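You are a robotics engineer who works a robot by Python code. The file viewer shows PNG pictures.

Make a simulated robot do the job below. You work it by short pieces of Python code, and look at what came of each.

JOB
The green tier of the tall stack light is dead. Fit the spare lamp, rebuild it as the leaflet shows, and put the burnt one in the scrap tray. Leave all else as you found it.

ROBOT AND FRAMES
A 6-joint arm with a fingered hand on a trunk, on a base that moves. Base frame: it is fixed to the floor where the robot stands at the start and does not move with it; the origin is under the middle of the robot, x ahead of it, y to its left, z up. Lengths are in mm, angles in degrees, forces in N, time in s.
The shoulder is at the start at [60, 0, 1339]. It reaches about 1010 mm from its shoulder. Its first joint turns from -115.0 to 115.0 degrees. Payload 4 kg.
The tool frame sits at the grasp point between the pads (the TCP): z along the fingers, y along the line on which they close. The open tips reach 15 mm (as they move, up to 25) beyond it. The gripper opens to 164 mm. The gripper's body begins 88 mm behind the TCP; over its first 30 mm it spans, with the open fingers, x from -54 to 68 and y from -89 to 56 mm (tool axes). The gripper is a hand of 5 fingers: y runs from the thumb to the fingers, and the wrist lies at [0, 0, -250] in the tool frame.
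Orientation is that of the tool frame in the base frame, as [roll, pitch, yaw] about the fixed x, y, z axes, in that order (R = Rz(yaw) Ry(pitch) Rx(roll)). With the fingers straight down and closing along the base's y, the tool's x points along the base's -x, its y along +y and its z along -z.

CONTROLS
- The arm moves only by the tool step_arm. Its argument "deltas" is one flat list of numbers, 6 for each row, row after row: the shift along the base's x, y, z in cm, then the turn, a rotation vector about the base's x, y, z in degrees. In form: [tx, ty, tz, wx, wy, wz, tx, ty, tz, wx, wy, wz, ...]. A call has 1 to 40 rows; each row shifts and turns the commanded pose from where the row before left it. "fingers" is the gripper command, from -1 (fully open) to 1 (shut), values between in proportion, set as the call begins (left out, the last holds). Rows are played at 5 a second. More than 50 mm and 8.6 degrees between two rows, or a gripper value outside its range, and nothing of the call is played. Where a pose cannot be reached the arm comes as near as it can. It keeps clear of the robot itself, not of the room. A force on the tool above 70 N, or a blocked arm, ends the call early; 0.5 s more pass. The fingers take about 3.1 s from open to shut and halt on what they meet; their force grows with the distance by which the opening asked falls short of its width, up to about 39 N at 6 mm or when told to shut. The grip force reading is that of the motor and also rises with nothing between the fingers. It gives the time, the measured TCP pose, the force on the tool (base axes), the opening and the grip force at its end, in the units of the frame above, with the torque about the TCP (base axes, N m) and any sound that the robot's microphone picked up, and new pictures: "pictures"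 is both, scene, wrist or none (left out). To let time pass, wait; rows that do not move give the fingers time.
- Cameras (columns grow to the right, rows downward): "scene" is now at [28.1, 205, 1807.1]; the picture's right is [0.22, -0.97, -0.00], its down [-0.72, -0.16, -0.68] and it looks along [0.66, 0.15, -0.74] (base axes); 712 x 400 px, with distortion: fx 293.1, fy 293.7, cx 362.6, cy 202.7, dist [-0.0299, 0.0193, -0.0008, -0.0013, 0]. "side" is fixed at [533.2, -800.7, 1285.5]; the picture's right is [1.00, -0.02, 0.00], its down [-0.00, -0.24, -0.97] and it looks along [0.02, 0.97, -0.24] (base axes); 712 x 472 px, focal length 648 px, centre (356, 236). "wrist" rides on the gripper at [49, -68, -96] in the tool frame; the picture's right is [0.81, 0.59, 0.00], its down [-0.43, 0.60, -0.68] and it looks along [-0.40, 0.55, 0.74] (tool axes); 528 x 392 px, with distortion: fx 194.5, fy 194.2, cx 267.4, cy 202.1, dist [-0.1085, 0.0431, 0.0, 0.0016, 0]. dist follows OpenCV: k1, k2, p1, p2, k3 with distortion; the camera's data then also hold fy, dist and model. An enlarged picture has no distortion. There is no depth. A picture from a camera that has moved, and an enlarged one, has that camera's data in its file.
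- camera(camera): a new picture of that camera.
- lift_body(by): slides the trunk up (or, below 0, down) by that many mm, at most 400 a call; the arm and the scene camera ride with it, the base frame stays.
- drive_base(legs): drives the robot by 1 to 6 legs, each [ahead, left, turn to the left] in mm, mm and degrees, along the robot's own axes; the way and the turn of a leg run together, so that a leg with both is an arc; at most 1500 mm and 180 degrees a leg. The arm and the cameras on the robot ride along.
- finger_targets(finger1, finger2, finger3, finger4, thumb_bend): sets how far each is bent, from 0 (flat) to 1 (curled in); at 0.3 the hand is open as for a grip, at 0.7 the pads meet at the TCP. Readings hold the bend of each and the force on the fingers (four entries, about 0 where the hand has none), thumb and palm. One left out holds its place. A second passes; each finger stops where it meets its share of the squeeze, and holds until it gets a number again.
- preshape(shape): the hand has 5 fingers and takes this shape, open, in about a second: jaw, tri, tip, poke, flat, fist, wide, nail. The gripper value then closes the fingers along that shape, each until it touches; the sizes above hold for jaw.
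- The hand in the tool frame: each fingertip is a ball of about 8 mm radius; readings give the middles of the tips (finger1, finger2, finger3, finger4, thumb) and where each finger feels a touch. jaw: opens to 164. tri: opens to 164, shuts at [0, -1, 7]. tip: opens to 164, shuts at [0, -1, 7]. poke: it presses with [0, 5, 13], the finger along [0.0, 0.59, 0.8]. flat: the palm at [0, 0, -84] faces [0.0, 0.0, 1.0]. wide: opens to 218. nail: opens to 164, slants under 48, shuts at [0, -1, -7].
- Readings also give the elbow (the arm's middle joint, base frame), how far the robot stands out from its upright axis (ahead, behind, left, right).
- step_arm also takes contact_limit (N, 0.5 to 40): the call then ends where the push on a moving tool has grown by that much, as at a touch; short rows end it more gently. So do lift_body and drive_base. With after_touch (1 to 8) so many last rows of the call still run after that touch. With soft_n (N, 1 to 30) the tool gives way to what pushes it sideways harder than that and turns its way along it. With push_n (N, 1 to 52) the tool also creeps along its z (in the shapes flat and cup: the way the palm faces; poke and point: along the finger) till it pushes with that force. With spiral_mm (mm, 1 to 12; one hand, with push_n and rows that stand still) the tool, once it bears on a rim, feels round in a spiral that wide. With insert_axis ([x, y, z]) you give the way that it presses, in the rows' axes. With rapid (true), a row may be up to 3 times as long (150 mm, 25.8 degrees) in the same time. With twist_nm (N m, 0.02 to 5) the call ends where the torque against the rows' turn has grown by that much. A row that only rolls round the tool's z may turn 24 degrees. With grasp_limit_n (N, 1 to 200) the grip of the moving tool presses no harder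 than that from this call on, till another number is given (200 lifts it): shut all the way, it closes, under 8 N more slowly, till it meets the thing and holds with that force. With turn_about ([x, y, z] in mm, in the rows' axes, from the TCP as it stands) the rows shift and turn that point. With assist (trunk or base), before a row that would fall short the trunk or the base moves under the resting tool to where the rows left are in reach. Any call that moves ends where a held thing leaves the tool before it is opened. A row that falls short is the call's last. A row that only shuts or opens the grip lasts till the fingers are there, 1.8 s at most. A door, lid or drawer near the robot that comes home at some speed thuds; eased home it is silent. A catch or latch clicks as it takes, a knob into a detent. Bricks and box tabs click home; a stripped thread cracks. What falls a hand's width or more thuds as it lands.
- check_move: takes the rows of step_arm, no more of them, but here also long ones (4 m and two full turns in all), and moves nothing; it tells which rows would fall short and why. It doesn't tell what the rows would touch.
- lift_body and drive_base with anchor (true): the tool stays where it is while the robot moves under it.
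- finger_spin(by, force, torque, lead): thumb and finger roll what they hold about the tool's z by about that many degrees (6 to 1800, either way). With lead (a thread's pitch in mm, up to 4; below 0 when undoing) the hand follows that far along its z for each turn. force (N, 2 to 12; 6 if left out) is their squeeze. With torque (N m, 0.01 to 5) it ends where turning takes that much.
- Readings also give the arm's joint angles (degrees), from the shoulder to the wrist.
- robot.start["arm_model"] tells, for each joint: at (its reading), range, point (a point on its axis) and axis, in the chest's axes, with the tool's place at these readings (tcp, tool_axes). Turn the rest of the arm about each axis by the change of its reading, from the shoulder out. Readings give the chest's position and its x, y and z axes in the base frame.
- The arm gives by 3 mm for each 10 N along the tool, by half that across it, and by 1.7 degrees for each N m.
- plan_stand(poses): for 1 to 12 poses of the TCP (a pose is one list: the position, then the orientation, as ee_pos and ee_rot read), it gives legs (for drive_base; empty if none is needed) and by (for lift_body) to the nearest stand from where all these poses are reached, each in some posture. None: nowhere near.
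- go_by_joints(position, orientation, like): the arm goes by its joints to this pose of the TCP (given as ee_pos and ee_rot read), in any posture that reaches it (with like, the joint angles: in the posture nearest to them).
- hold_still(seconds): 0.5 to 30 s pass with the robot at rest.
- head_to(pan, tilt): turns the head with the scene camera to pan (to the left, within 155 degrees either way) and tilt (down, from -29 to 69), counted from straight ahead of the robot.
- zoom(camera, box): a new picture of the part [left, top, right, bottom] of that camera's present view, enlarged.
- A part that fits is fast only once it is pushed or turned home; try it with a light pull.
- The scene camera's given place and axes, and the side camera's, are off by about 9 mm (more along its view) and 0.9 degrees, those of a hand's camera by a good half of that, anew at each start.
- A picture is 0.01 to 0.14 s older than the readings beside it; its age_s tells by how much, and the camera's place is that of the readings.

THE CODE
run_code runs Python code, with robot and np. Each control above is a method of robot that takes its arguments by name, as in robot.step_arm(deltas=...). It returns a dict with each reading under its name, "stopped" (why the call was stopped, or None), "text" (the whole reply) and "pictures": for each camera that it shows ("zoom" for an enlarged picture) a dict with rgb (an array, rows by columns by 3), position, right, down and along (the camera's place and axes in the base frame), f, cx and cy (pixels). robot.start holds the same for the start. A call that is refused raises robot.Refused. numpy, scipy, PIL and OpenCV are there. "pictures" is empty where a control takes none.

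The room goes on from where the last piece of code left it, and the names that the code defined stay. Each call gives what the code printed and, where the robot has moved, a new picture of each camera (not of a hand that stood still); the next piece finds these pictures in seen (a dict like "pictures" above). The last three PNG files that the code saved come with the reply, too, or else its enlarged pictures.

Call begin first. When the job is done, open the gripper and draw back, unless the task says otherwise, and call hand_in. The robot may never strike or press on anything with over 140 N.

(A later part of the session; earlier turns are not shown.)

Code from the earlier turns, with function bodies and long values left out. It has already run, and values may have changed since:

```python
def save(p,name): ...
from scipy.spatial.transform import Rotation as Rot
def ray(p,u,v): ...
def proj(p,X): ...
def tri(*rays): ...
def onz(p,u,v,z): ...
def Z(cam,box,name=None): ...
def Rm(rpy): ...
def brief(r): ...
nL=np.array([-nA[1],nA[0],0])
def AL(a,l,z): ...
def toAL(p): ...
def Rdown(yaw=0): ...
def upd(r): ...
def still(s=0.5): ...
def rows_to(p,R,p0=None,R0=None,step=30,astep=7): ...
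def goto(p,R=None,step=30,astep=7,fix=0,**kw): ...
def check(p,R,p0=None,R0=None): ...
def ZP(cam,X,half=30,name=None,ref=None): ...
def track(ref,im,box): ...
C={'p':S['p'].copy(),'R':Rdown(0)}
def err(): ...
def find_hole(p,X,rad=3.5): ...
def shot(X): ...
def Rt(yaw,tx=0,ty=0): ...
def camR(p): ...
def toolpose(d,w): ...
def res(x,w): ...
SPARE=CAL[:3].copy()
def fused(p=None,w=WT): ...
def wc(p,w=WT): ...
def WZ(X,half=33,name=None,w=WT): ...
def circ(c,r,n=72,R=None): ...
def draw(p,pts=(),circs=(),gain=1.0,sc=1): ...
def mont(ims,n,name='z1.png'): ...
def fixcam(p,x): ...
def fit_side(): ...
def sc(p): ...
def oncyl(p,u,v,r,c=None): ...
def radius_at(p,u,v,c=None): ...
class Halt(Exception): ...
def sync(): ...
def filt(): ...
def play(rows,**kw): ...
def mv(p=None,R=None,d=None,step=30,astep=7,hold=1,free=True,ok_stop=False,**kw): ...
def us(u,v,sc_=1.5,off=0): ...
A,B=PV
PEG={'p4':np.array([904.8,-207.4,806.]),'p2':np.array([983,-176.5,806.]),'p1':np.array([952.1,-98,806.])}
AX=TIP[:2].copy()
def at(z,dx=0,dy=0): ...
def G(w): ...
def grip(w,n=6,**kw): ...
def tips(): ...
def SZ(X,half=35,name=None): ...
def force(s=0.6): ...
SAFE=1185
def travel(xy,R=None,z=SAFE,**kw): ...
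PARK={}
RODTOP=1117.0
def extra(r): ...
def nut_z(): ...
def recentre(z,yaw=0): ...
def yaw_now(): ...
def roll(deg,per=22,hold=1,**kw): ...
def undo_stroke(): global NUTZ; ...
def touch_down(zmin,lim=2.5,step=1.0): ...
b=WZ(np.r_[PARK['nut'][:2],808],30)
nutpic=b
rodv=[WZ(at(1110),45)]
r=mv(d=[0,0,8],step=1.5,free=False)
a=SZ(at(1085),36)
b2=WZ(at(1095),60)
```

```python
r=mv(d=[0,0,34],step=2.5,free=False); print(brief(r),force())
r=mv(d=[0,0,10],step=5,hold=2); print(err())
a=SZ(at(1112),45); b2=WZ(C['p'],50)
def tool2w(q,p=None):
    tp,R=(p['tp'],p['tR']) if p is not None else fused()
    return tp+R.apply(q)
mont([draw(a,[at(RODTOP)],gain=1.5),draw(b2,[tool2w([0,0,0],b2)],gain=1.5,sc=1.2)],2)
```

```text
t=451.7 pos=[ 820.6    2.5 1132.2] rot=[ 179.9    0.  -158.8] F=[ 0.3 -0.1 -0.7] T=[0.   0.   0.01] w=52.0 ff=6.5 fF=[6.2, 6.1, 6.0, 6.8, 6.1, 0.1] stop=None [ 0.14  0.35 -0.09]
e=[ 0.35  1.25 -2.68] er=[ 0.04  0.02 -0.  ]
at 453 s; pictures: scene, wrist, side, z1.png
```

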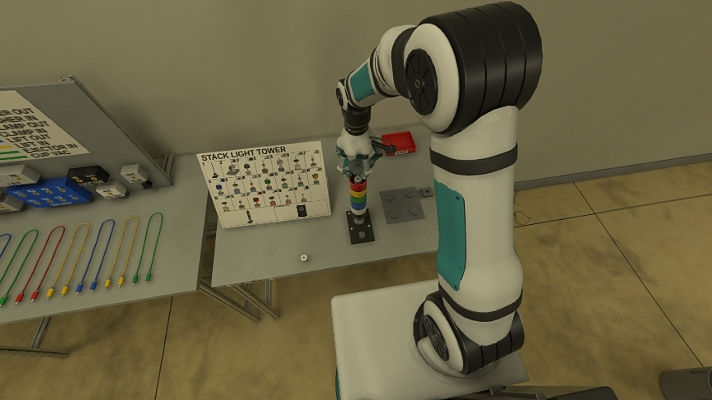

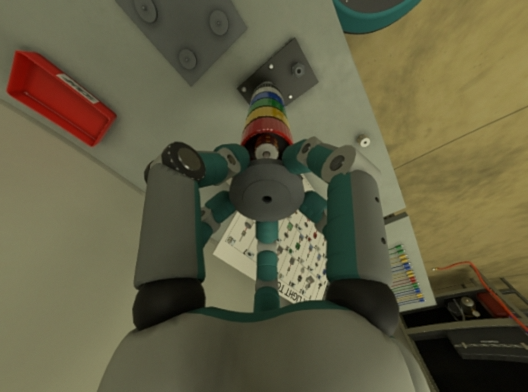

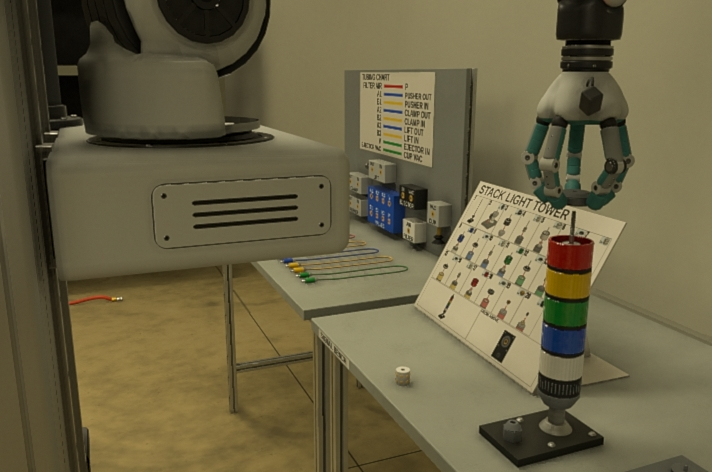

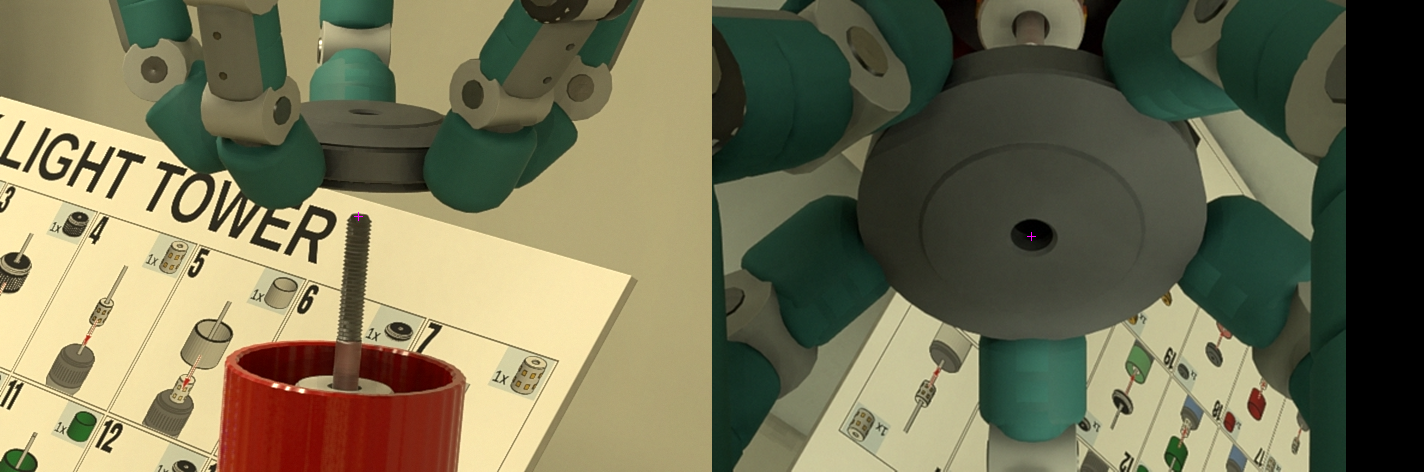

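```python
travel(PEG['p1'],Rdown(0),step=20); r=mv(np.r_[PEG['p1'][:2],905],hold=2); print(err())
b=WZ(PEG['p1'],30); mont([draw(b,[PEG['p1'],PEG['p1']+[0,0,10]],[(PEG['p1'],17)],gain=1.8,sc=1.2)],1)
```

```text
e=[ 2.37 -1.19 -0.34] er=[ 0.05  0.02 -0.  ]
at 459 s; pictures: scene, wrist, side, z1.png
```

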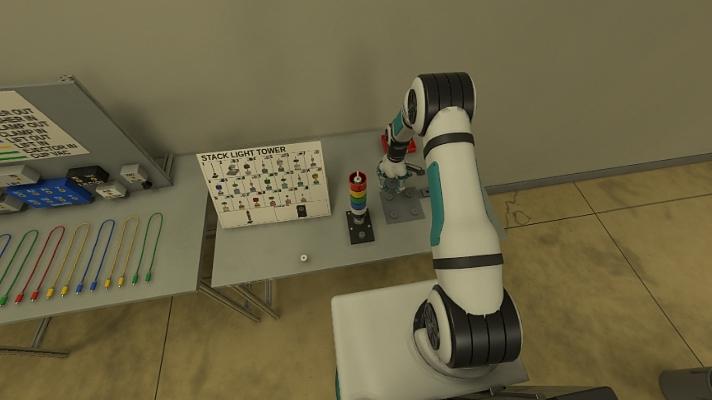

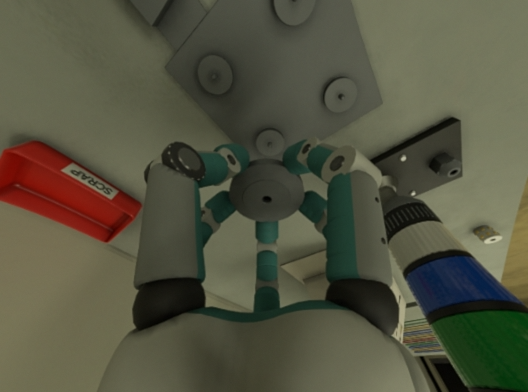

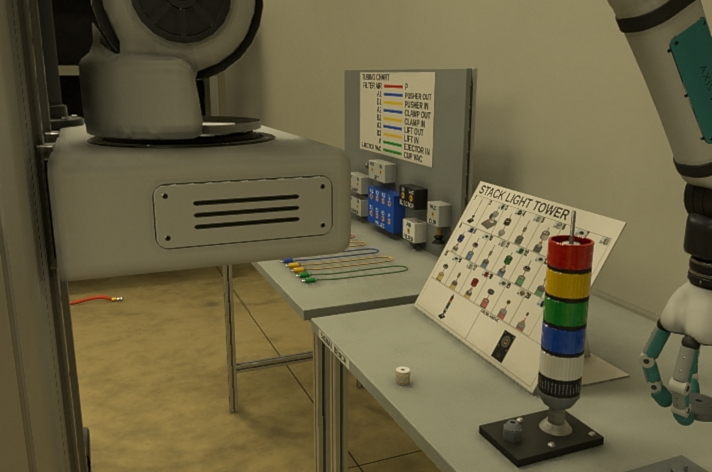

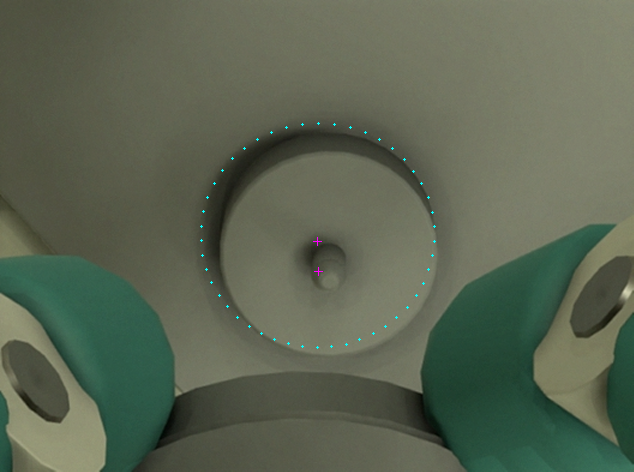

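```python
r3=ray(b,*us(328,257,1.2))
print(tri(ray(A,*us(394,532)),ray(B,*us(1527,116,off=792)),r3), onz(b,*us(328,257,1.2),807), onz(b,*us(329,282,1.2),815.5))
print(tri(ray(A,*us(393,543)),ray(B,*us(1534,130,off=792)),ray(b,*us(329,282,1.2))))
```

```text
(array([951.68, -96.68, 806.15]), [0.9, 0.6, 1.4]) [951.11 -95.63 807.  ] [951.   -95.77 815.5 ]
(array([951.58, -98.38, 815.48]), [1.4, 1.2, 2.5])
at 459 s; pictures: none, as the robot has not moved
```

```python
PEG['p1']=np.array([951.2,-96.0,806.5])
r=mv(np.r_[PEG['p1'][:2],838],hold=2); print(err())
r=touch_down(816,2.5); print(force(),tips())
b=WZ(C['p'],50); mont([draw(b,[PEG['p1']+[0,0,9]],gain=1.8,sc=1.2)],1)
```

```text
e=[ 0.68 -1.44 -1.53] er=[ 0.04  0.02 -0.  ]
  >> ["stopped in row 17: the force on the tool changed by as much as was asked; the commanded pose now lies on the row's line, as far along as the tool got"]
touch: t=464.4 pos=[952.  -96.6 823.5] rot=[ 179.9    0.  -158.8] F=[0.7 1.3 0.5] T=[ 0.03  0.   -0.04] w=53.2 ff=7.2 fF=[6.3, 6.5, 5.9, 7.0, 5.3, 0.0] stop=stopped in row 17: the force on the tool changed by as much as was asked; the co
[0.66 0.33 0.54] [[ 30.5 -11.4   5.9]
 [ 19.8  26.1   5.8]
 [-19.5  26.    5.9]
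 [-31.7 -10.2   7.2]
 [  0.2 -33.8   6.1]]
at 465 s; pictures: scene, wrist, side, z1.png
```

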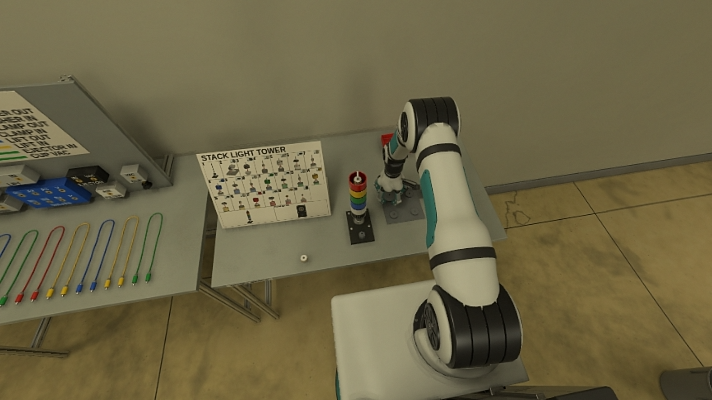

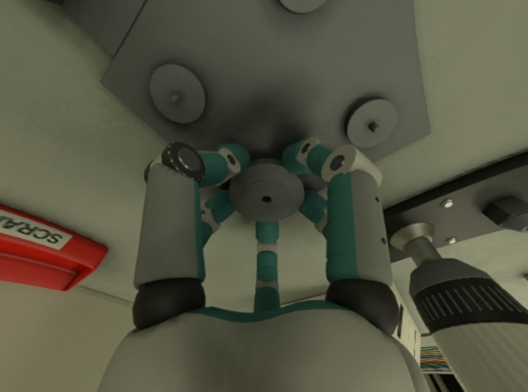

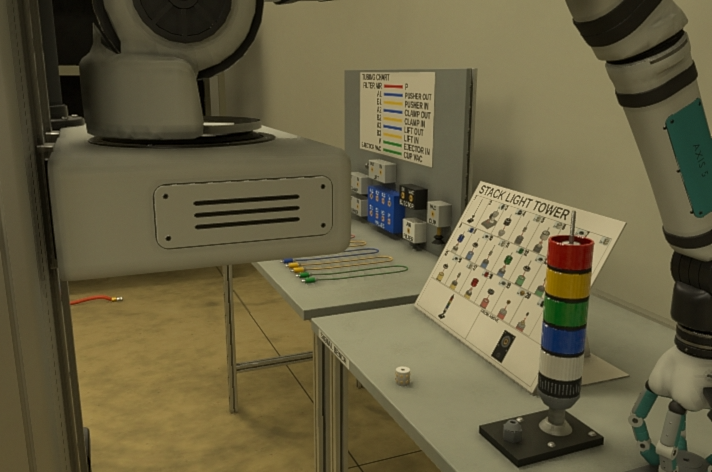

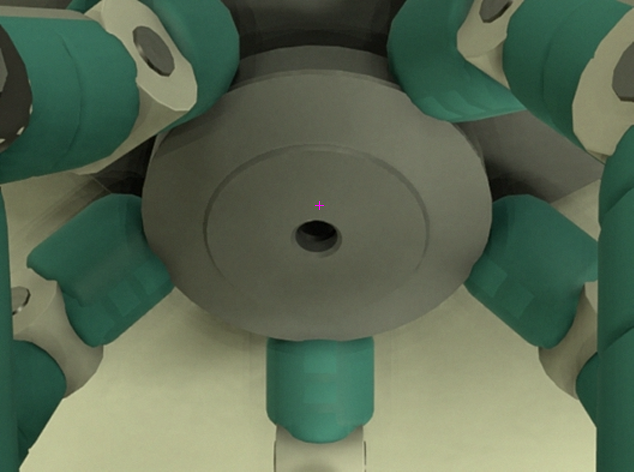

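```python
LIDZ=C['p'][2]
r=grip(76,4); r=mv(d=[0,0,40],step=8,hold=2)
lidpic=WZ(PEG['p1']+[0,0,12],45)
travel(AX,Rdown(0)); r=mv(at(1125),hold=2); b1=WZ(at(1085),50)
r=mv(at(1075),step=4,hold=2,contact_limit=4); print(brief(r),err())
r=grip(0,8,grasp_limit_n=7); print(brief(r),force(),tips())
r=mv(d=[0,0,12],step=1.5,free=False); print(brief(r),force())
a=SZ(at(1062),36)
mont([draw(lidpic,[PEG['p1']+[0,0,16]],[(PEG['p1']+[0,0,11],28)],gain=1.8,sc=1.2),draw(b1,[at(RODTOP)],[(at(1079),28)],gain=1.5,sc=1.2),draw(a,gain=1.5)],2)
```

```text
t=477.3 pos=[ 821.1    2.3 1073.2] rot=[ 179.8   -0.1 -159. ] F=[-0.9  0.  -0.1] T=[-0.03  0.    0.02] w=75.6 ff=0.0 fF=[0.1, 0.0, 0.0, 0.1, 0.1, 0.0] stop=None e=[-0.17  0.16 -1.49] er=[ 0.1   0.1  -0.12]
t=479.9 pos=[ 821.     2.5 1073.1] rot=[ 179.8   -0.1 -159. ] F=[ 0.2 -0.1 -0.3] T=[0.03 0.02 0.02] w=51.9 ff=7.1 fF=[5.9, 6.3, 6.3, 6.1, 6.6, 0.0] stop=None [ 0.07 -0.09 -0.08] [[ 31.5 -10.3   6.2]
 [ 19.3  26.8   5.8]
 [-20.4  26.5   6.3]
 [-33.  -10.8   6.3]
 [ -0.5 -32.5   6.3]]
t=482.4 pos=[ 819.4    1.5 1085.7] rot=[ 179.8   -0.1 -159. ] F=[0.  0.2 0.2] T=[-0.03 -0.05  0.03] w=51.7 ff=7.1 fF=[5.9, 6.2, 6.3, 6.3, 6.8, 0.0] stop=None [-0.2  -0.14 -0.34]
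at 483 s; pictures: scene, wrist, side, z1.png
```

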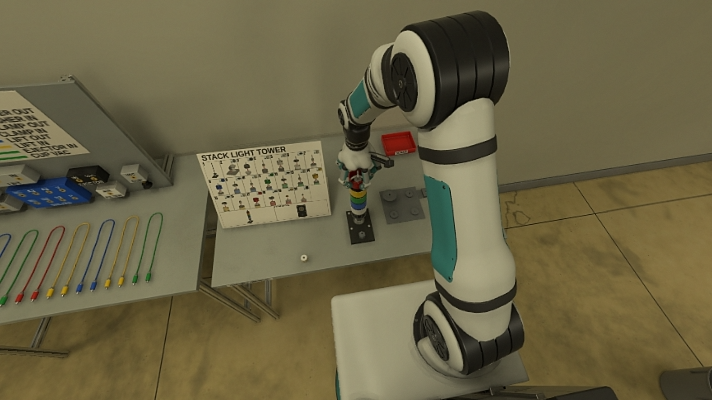

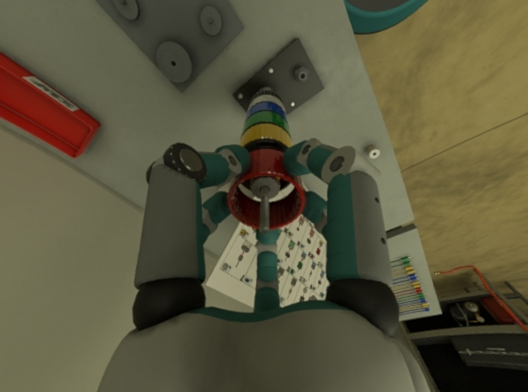

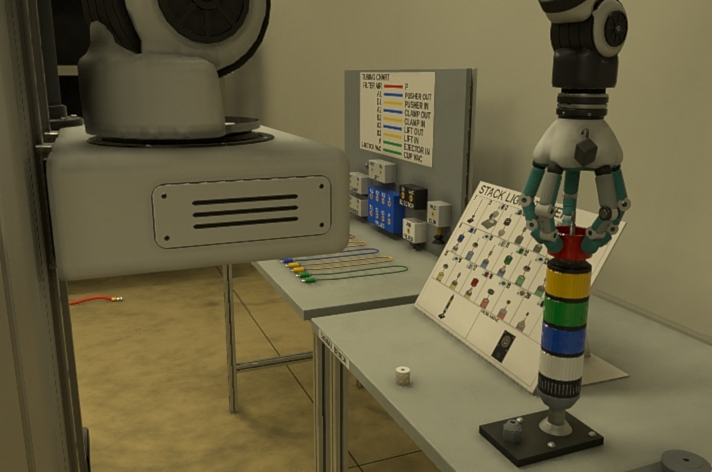

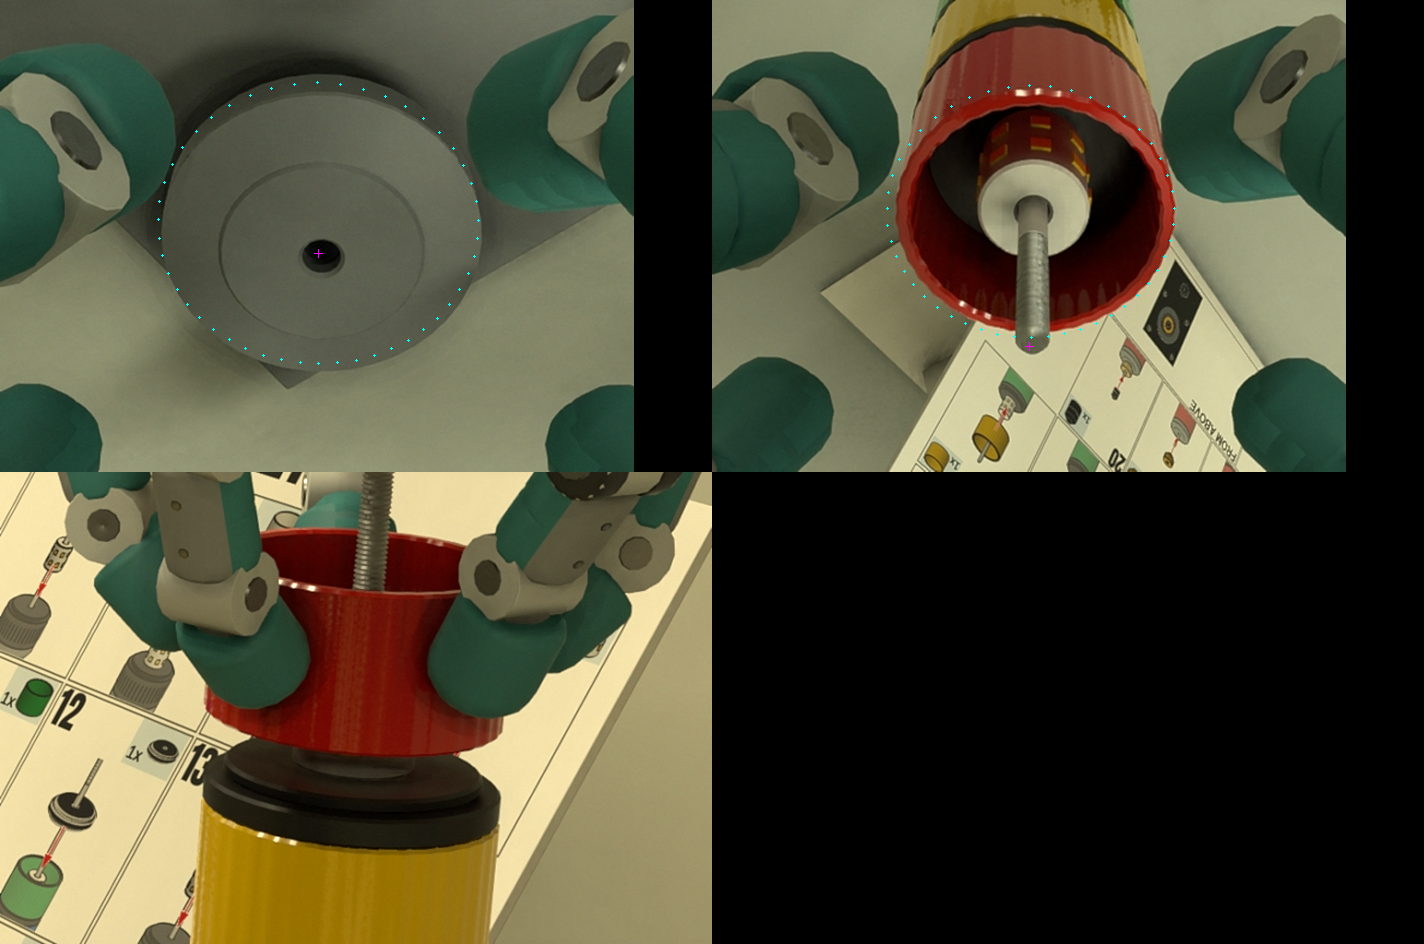

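```python
r=mv(at(1160),step=5,free=False); print(brief(r))
PARK['red']=AL(650,-455,0)
print(check(np.r_[PARK['red'][:2],SAFE],Rdown(0)))
travel(PARK['red'],Rdown(0),step=20); print(check(np.r_[PARK['red'][:2],830],Rdown(0)))
r=mv(np.r_[PARK['red'][:2],840],hold=2); print(err())
r=touch_down(820,2.5); print(force())
r=grip(76,4); r=mv(d=[0,0,45],step=8,hold=2)
b=WZ(np.r_[PARK['red'][:2],820],70); mont([draw(b,[np.r_[PARK['red'][:2],832]],[(np.r_[PARK['red'][:2],832],27.5)],gain=1.5,sc=1.2)],1)
```

```text
t=486.4 pos=[ 820.5    2.9 1159.8] rot=[ 179.8    0.  -159. ] F=[ 0.1  0.5 -1.5] T=[ 0.01 -0.01  0.01] w=51.7 ff=7.2 fF=[6.2, 6.1, 6.5, 6.3, 7.1, 0.1] stop=None
every row is in reach
fingertips at the last pose, as now bent (base frame): [[746.0, -211.0, 1179.0], [744.0, -173.0, 1179.0], [780.0, -158.0, 1179.0], [806.0, -188.0, 1179.0], [783.0, -221.0, 1179.0]]
every row is in reach
fingertips at the last pose, as now bent (base frame): [[746.0, -210.0, 824.0], [744.0, -172.0, 825.0], [780.0, -157.0, 825.0], [806.0, -188.0, 825.0], [784.0, -220.0, 824.0]]
e=[-1.31  0.55  0.  ] er=[-0.15  0.09 -0.15]
  >> ["stopped in row 16: the force on the tool changed by as much as was asked; the commanded pose now lies on the row's line, as far along as the tool got"]
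touch: t=496.5 pos=[ 770.5 -188.5  825.5] rot=[-179.8   -0.2 -158.9] F=[-0.3 -0.2  2.6] T=[ 0.01 -0.02  0.03] w=51.7 ff=7.5 fF=[5.9, 6.1, 6.7, 6.9, 7.7, 0.1] stop=stopped in row 16: the force on the tool changed by as much as was asked; 
[1.03 0.34 2.35]
at 501 s; pictures: scene, wrist, side, z1.png
```

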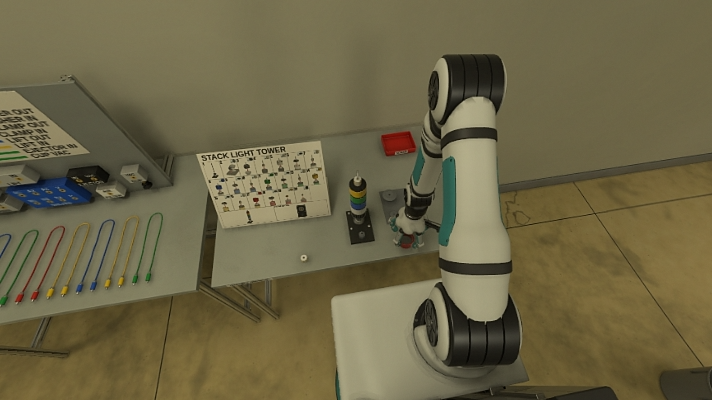

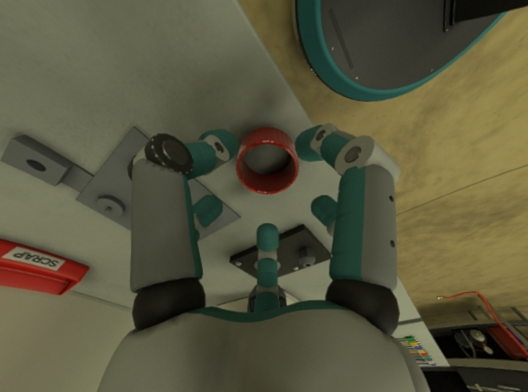

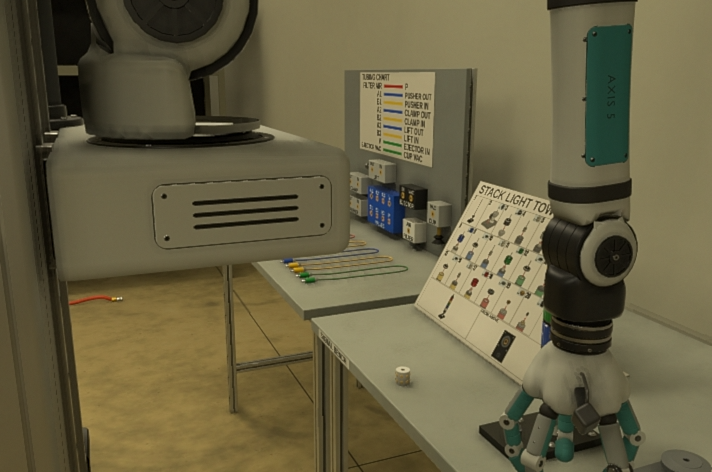

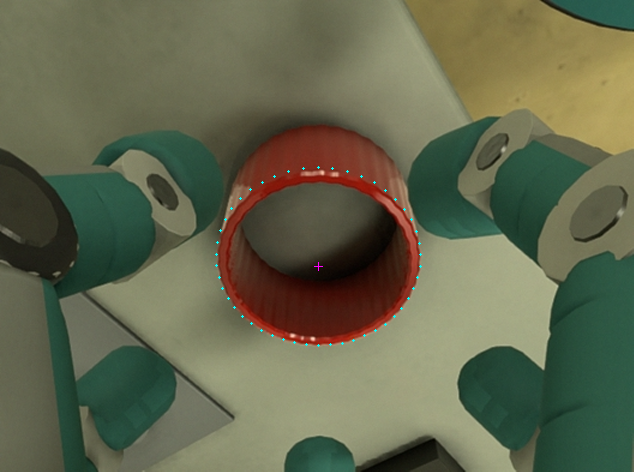

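```python
print('edge',toAL(onz(b,*us(402,0,1.2),800)),toAL(onz(b,*us(468,121,1.2),800)), 'spare',toAL(SPARE),'tower',toAL(at(0)))
def Rside(th=45,az=0): return Rot.from_rotvec([0,0,az],degrees=True)*Rot.from_rotvec(-nL*th,degrees=True)*Rdown(-90)
print(Rside().as_matrix().T)
PL=np.array([0,-10.9,6.3]); PM=np.array([0,-5.7,6.3])
def tcp_for(X,R,P): return np.array(X,float)-R.apply(P)
def checkpath(wps):
    rows=[];p0,R0=C['p'],C['R']
    for p,R in wps:
        rr=rows_to(p,R,p0,R0,step=250,astep=45); rows+=rr; p0,R0=np.array(p,float),R
    t=robot.check_move(deltas=[float(x) for row in rows for x in row])['text']
    return len(rows),[l for l in t.split('\n') if not l.startswith('fingertips')]
R45=Rside(45)
w0=[(AL(650,-470,930),Rdown(0)),(AL(650,-470,930),Rdown(-90)),(AL(650,-470,930),R45)]
print(checkpath(w0))
print(checkpath(w0+[(tcp_for(np.r_[PARK['red'][:2],822],R45,PL),R45)]))
print(checkpath(w0+[(AL(650,-470,1160),R45)]))
print(checkpath(w0+[(AL(766,-450,930),R45),(AL(766,-450,1170),R45),(at(1170),R45),(at(985),R45)]))
print(checkpath(w0+[(AL(640,-77,930),R45),(AL(640,-77,818),R45)]))
```

```text
edge [ 599.49 -488.67  800.  ] [ 599.96 -452.33  800.  ] spare [639.34 -76.72 823.95] tower [ 766.48 -295.04    0.  ]
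[[-0.36  0.93  0.  ]
 [ 0.66  0.26  0.71]
 [ 0.66  0.26 -0.71]]
(6, ["would fall short: row 5, 6 (row 5: the arm can't take that pose from this posture; short by 0.0 mm and 17.0 degrees; another posture of the arm reaches the last pose; with assist the robot looks for a place from which the rows are in reach)"])
(7, ["would fall short: row 5, 6, 7 (row 5: the arm can't take that pose from this posture; short by 0.0 mm and 17.0 degrees; another posture of the arm reaches the last pose; with assist the robot looks for a place from which the rows are in reach)"])
(7, ["would fall short: row 5, 6, 7 (row 5: the arm can't take that pose from this posture; short by 0.0 mm and 17.0 degrees; no clear posture reaches the last pose from here; it does with the base -71.0 mm ahead and 71.0 to the left; it does with the tool turned by [-11.0, 28.0, 0.0] degrees about the base axes; with assist the robot looks for a place from which the rows are in reach)"])
(10, ["would fall short: row 5, 6, 7, 8, 9, 10 (row 5: the arm can't take that pose from this posture; short by 0.0 mm and 17.0 degrees; another posture of the arm reaches the last pose; with assist the robot looks for a place from which the rows are in reach)"])
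(9, ["would fall short: row 5, 6, 7, 8, 9 (row 5: the arm can't take that pose from this posture; short by 0.0 mm and 17.0 degrees; another posture of the arm reaches the last pose; with assist the robot looks for a place from which the rows are in reach)"])
at 501 s; pictures: scene, wrist, side
```

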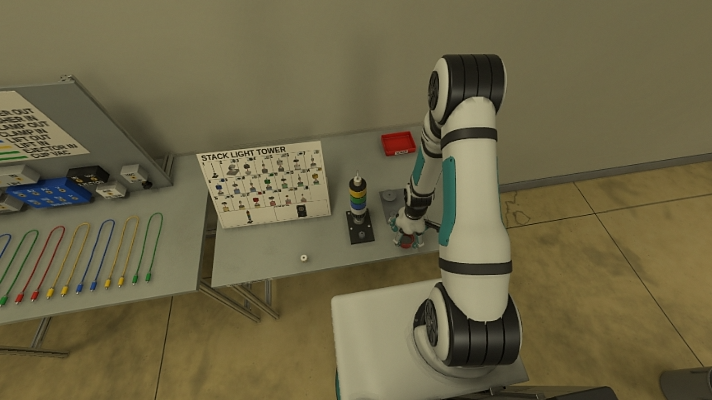

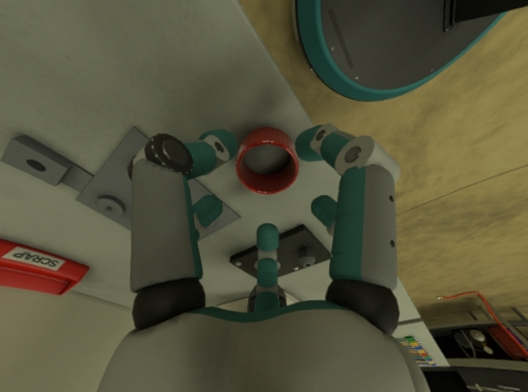

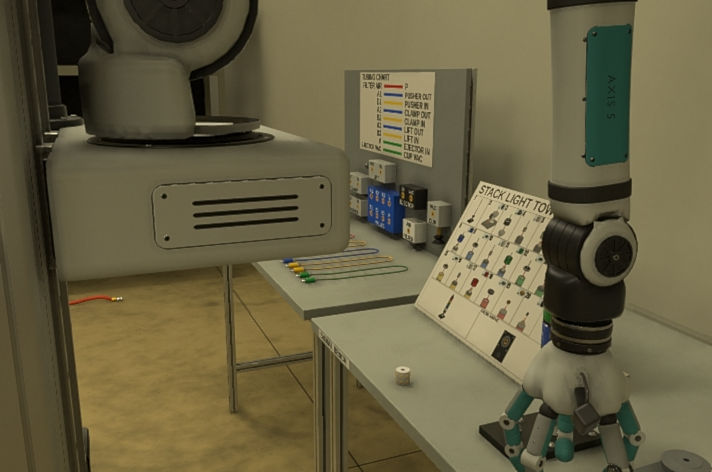

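```python
EDGE=599.7
travel(AX,Rdown(0)); r=grip(44,4); r=mv(at(1125),hold=2)
a=SZ(at(1065),36); b1=WZ(at(1085),50)
r=mv(at(1072),step=4,hold=2,contact_limit=4); print(brief(r),err())
r=grip(0,8,grasp_limit_n=7); print(brief(r),force(),tips())
r=mv(d=[0,0,12],step=1.5,free=False); print(brief(r),force())
a2_=SZ(at(1065),36); b2=WZ(at(1085),50)
mont([draw(a,[at(1074),at(1050)],gain=1.5),draw(b1,[at(RODTOP)],[(at(1074),11)],gain=1.5,sc=1.2),draw(a2_,gain=1.5),draw(b2,gain=1.5,sc=1.2)],2)
```

```text
t=512.0 pos=[ 820.7    4.1 1071.9] rot=[ 179.9   -0.2 -158.9] F=[-0.7  0.1  0.8] T=[-0.02  0.01  0.01] w=43.4 ff=0.0 fF=[0.0, 0.0, 0.0, 0.0, 0.0, 0.1] stop=None e=[-0.5   1.65 -0.08] er=[ 0.02  0.13 -0.06]
t=515.0 pos=[ 820.8    4.  1071.9] rot=[-180.    -0.2 -158.9] F=[-0.4 -0.6 -1.2] T=[-0.02  0.01  0.  ] w=17.6 ff=7.0 fF=[5.8, 6.4, 6.1, 5.9, 7.3, 0.0] stop=None [-0.29 -0.94  0.04] [[ 15.9  -5.6   5.8]
 [ 10.1  13.    7.3]
 [ -8.8  12.6   5.6]
 [-14.8  -5.5   5.4]
 [ -1.1 -17.1   7. ]]
t=517.5 pos=[ 821.4    2.8 1083.9] rot=[-180.    -0.2 -158.9] F=[ 0.  -0.7 -1.3] T=[-0.02 -0.01 -0.03] w=18.0 ff=7.2 fF=[6.6, 6.6, 5.9, 5.6, 8.2, 0.0] stop=None [ 0.14 -1.83 -0.26]
at 518 s; pictures: scene, wrist, side, z1.png
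```

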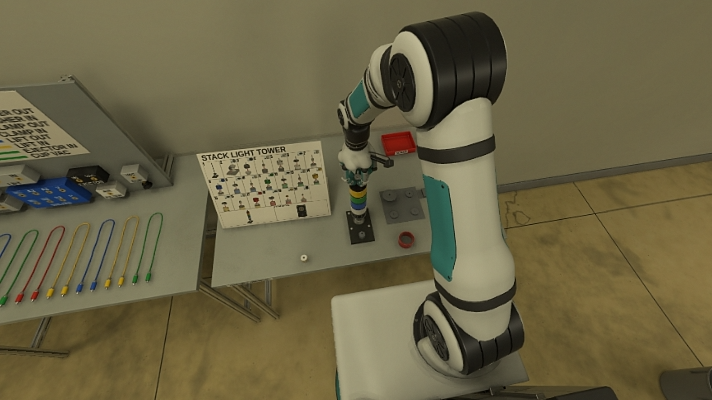

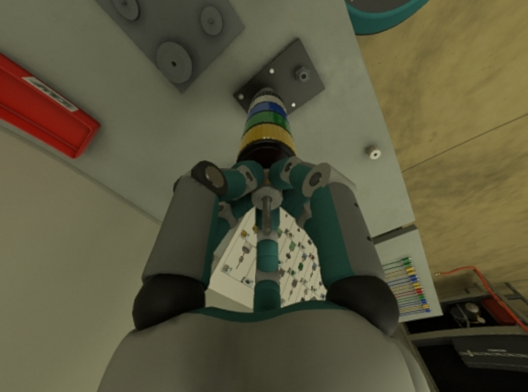

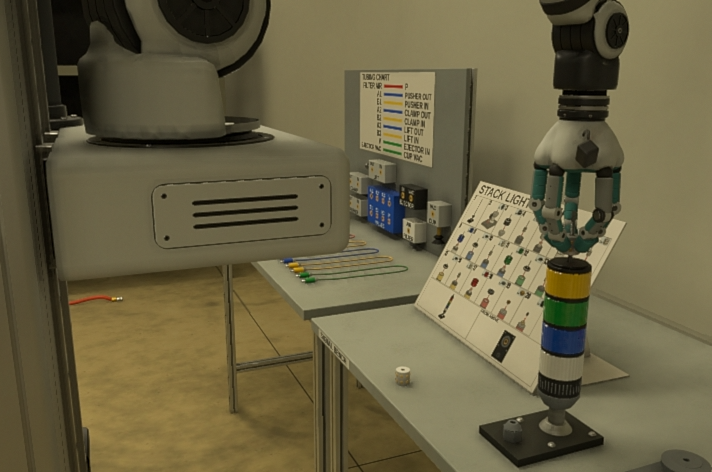

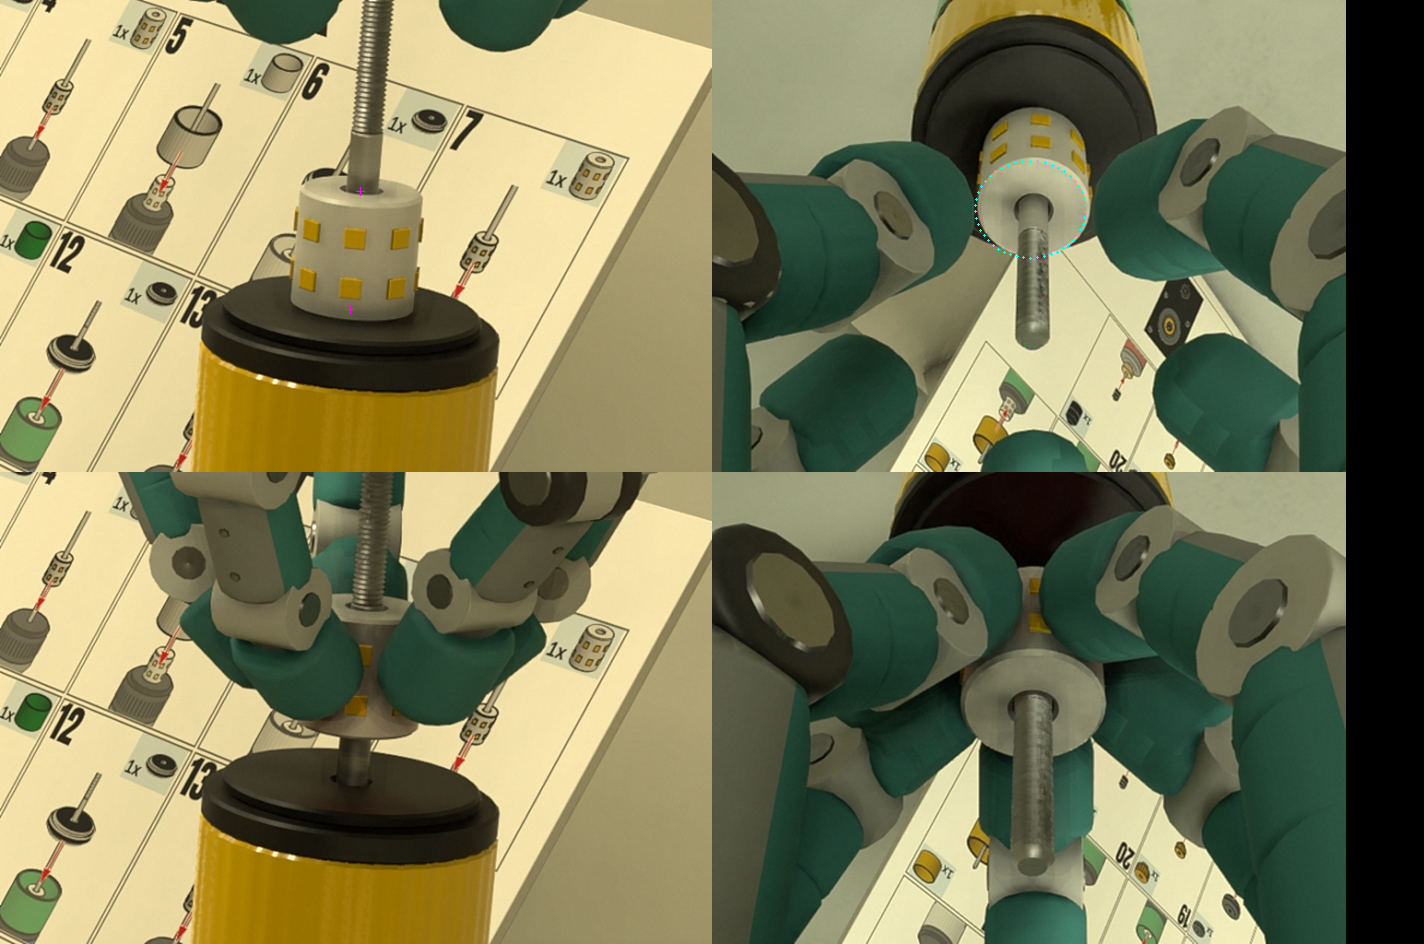

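```python
r=mv(d=[0,-0.7,2],free=False); print(force())
def lift_off(z,step=2.5,lim=5):
    r=mv(np.r_[C['p'][:2],z],step=step,free=False,contact_limit=lim); print('lift:',brief(r)); return r
r=lift_off(1148); r=mv(d=[0,0,8],hold=2); print(err(),tips())
a=SZ(at(1130),36); b=WZ(C['p'],35)
PARK['redlamp']=AL(760,-660,0)
travel(PARK['redlamp'],Rdown(0),step=20); r=mv(np.r_[PARK['redlamp'][:2],835],hold=2); print(err())
r=touch_down(815,2.0); print(force())
r=grip(44,4); r=mv(d=[0,0,45],step=8,hold=2)
b2=WZ(np.r_[PARK['redlamp'][:2],820],33); uv,rad=find_hole(b2,np.r_[PARK['redlamp'][:2],824]); PARK['redlamp']=onz(b2,*uv,824); print(PARK['redlamp'],rad,toAL(PARK['redlamp']))
mont([draw(a,[at(RODTOP)],gain=1.5),draw(b,[tool2w([0,0,-2.5],b)],gain=1.5,sc=1.2),draw(b2,[PARK['redlamp']],gain=1.5,sc=1.2)],2)
```

```text
[-0.16  0.06  0.02]
lift: t=524.7 pos=[ 821.5    2.6 1149.3] rot=[ 179.9   -0.2 -158.9] F=[ 0.1 -0.4 -0.5] T=[-0.01 -0.01  0.03] w=17.9 ff=6.9 fF=[6.6, 6.8, 6.4, 6.4, 7.5, 0.1] stop=None
e=[0.75 0.8  1.51] er=[ 0.02  0.11 -0.05] [[ 15.8  -5.1   6.1]
 [ 10.1  13.    7.3]
 [ -8.7  13.6   6.9]
 [-14.8  -5.5   5.4]
 [  0.1 -17.6   7.1]]
e=[-1.39 -0.42  0.85] er=[ 0.25 -0.07  0.01]
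  >> ["stopped in row 16: the force on the tool changed by as much as was asked; the commanded pose now lies on the row's line, as far along as the tool got"]
touch: t=537.7 pos=[ 947.1 -341.   822.4] rot=[ 179.8    0.2 -158.8] F=[0.5 0.6 1. ] T=[ 0.   -0.02  0.02] w=17.3 ff=7.1 fF=[6.2, 6.7, 7.0, 6.4, 7.9, 0.0] stop=stopped in row 16: the force on the tool changed by as much as was asked; the
[0.12 0.02 0.6 ]
[ 947.46 -341.86  824.  ] 3.13986424585317 [ 759.72 -661.35  824.  ]
at 542 s; pictures: scene, wrist, side, z1.png
```

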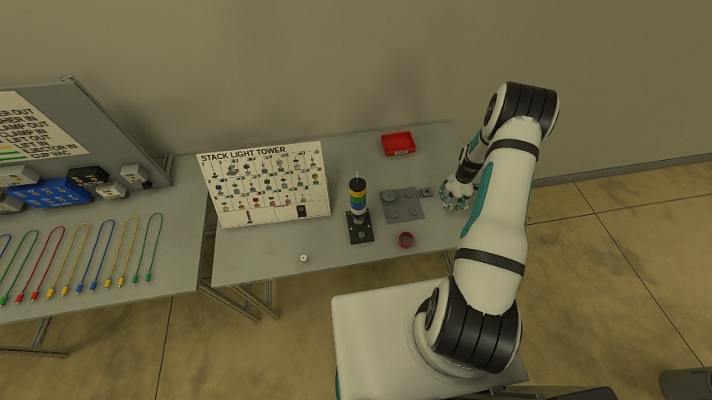

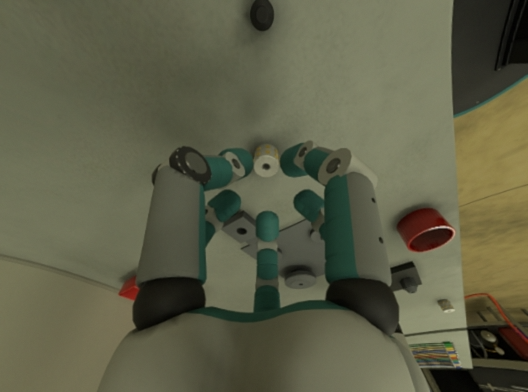

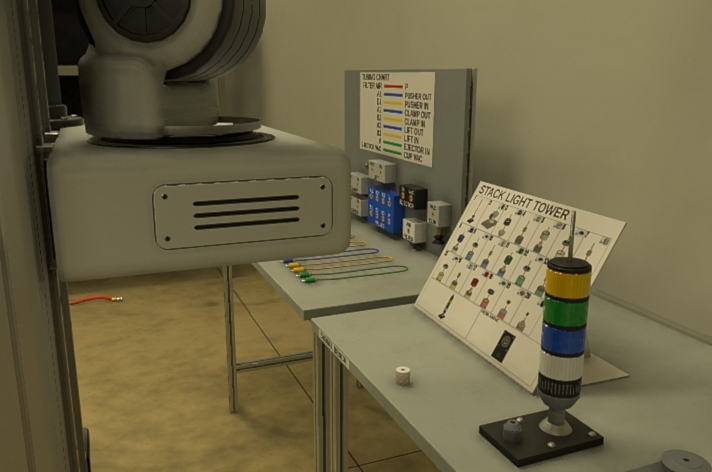

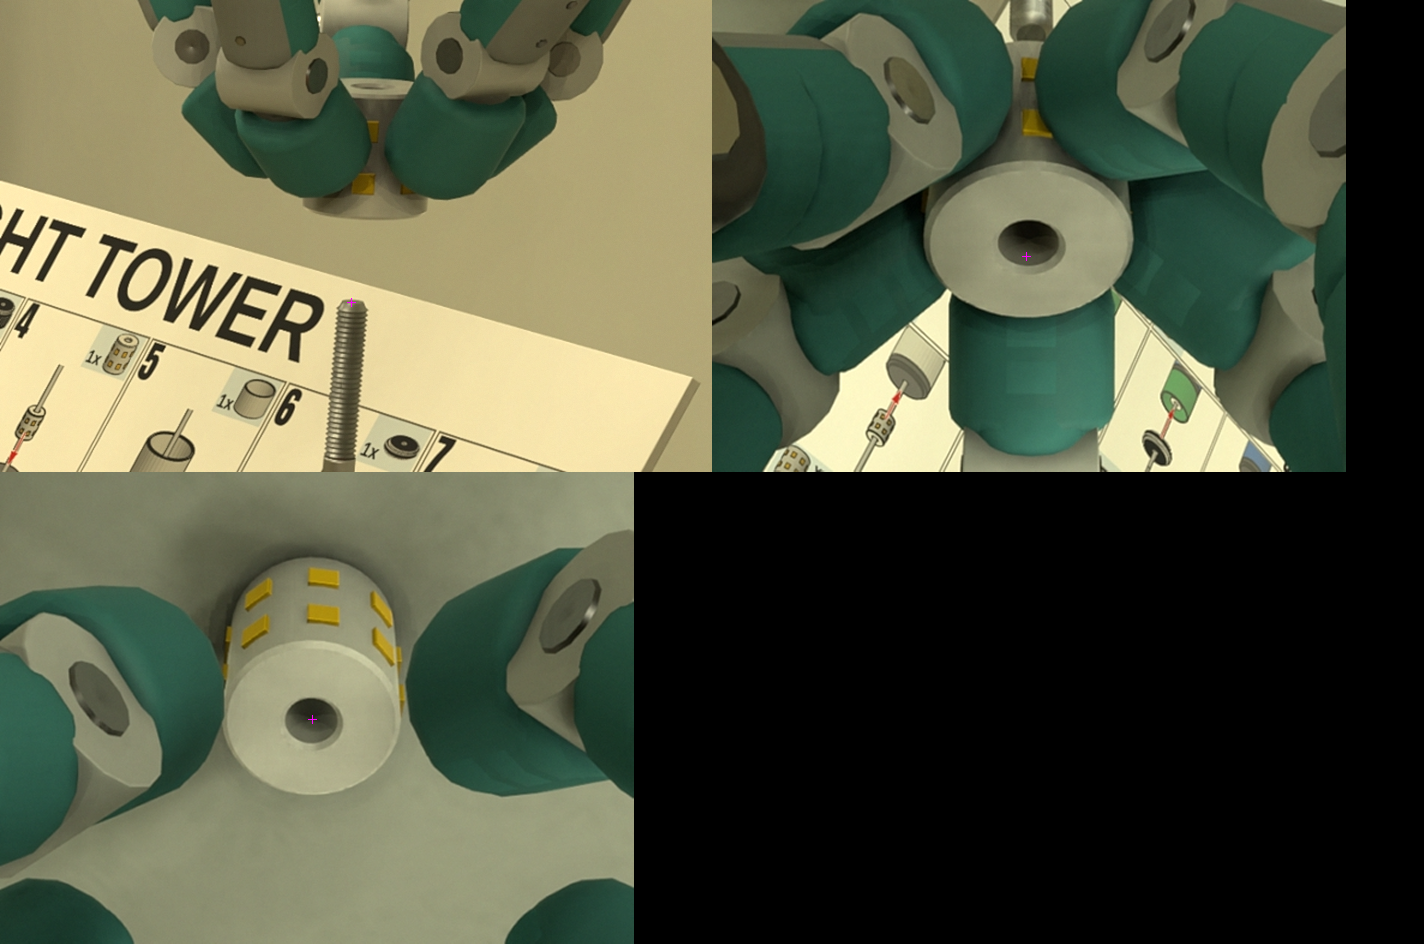

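```python
AX=np.array([821.2,1.8])
travel(AX,Rdown(0)); r=grip(76,4); r=mv(at(1100),hold=2)
r=mv(at(1053),step=4,hold=2,contact_limit=4); print(brief(r),err())
a=SZ(at(1047),36)
r=grip(0,8,grasp_limit_n=6); print(brief(r),force(),tips())
r=mv(d=[0,0,10],step=1.5,free=False); print(brief(r),force())
a2_=SZ(at(1047),36); b2=WZ(at(1060),60)
mont([draw(a,gain=1.5),draw(a2_,gain=1.5),draw(b2,gain=1.8,sc=1.2)],2)
```

```text
t=554.3 pos=[ 820.4    2.2 1053.4] rot=[ 179.9    0.1 -158.8] F=[-0.5  1.5  0.3] T=[ 0.01 -0.02  0.01] w=75.8 ff=0.1 fF=[0.1, 0.0, 0.0, 0.1, 0.1, 0.1] stop=None e=[-0.66  0.33  0.33] er=[ 0.06 -0.02  0.  ]
t=557.0 pos=[ 820.4    2.1 1053.5] rot=[ 179.9    0.1 -158.8] F=[-0.6 -0.1  0.3] T=[0.04 0.01 0.  ] w=51.3 ff=6.4 fF=[4.8, 6.0, 5.2, 5.6, 6.0, 0.1] stop=None [-0.15 -0.52 -0.08] [[ 30.8  -9.7   6.3]
 [ 19.1  26.5   7.1]
 [-20.   26.4   7.2]
 [-32.7 -11.3   7.3]
 [  0.6 -33.4   6.3]]
t=559.3 pos=[ 820.3    3.5 1062.2] rot=[ 179.9    0.2 -158.8] F=[-0.3  0.2 -0.5] T=[ 0.02  0.03 -0.02] w=51.3 ff=5.9 fF=[5.0, 6.0, 5.6, 5.9, 6.0, 0.0] stop=None [ 0.12 -0.12 -0.41]
at 560 s; pictures: scene, wrist, side, z1.png
```

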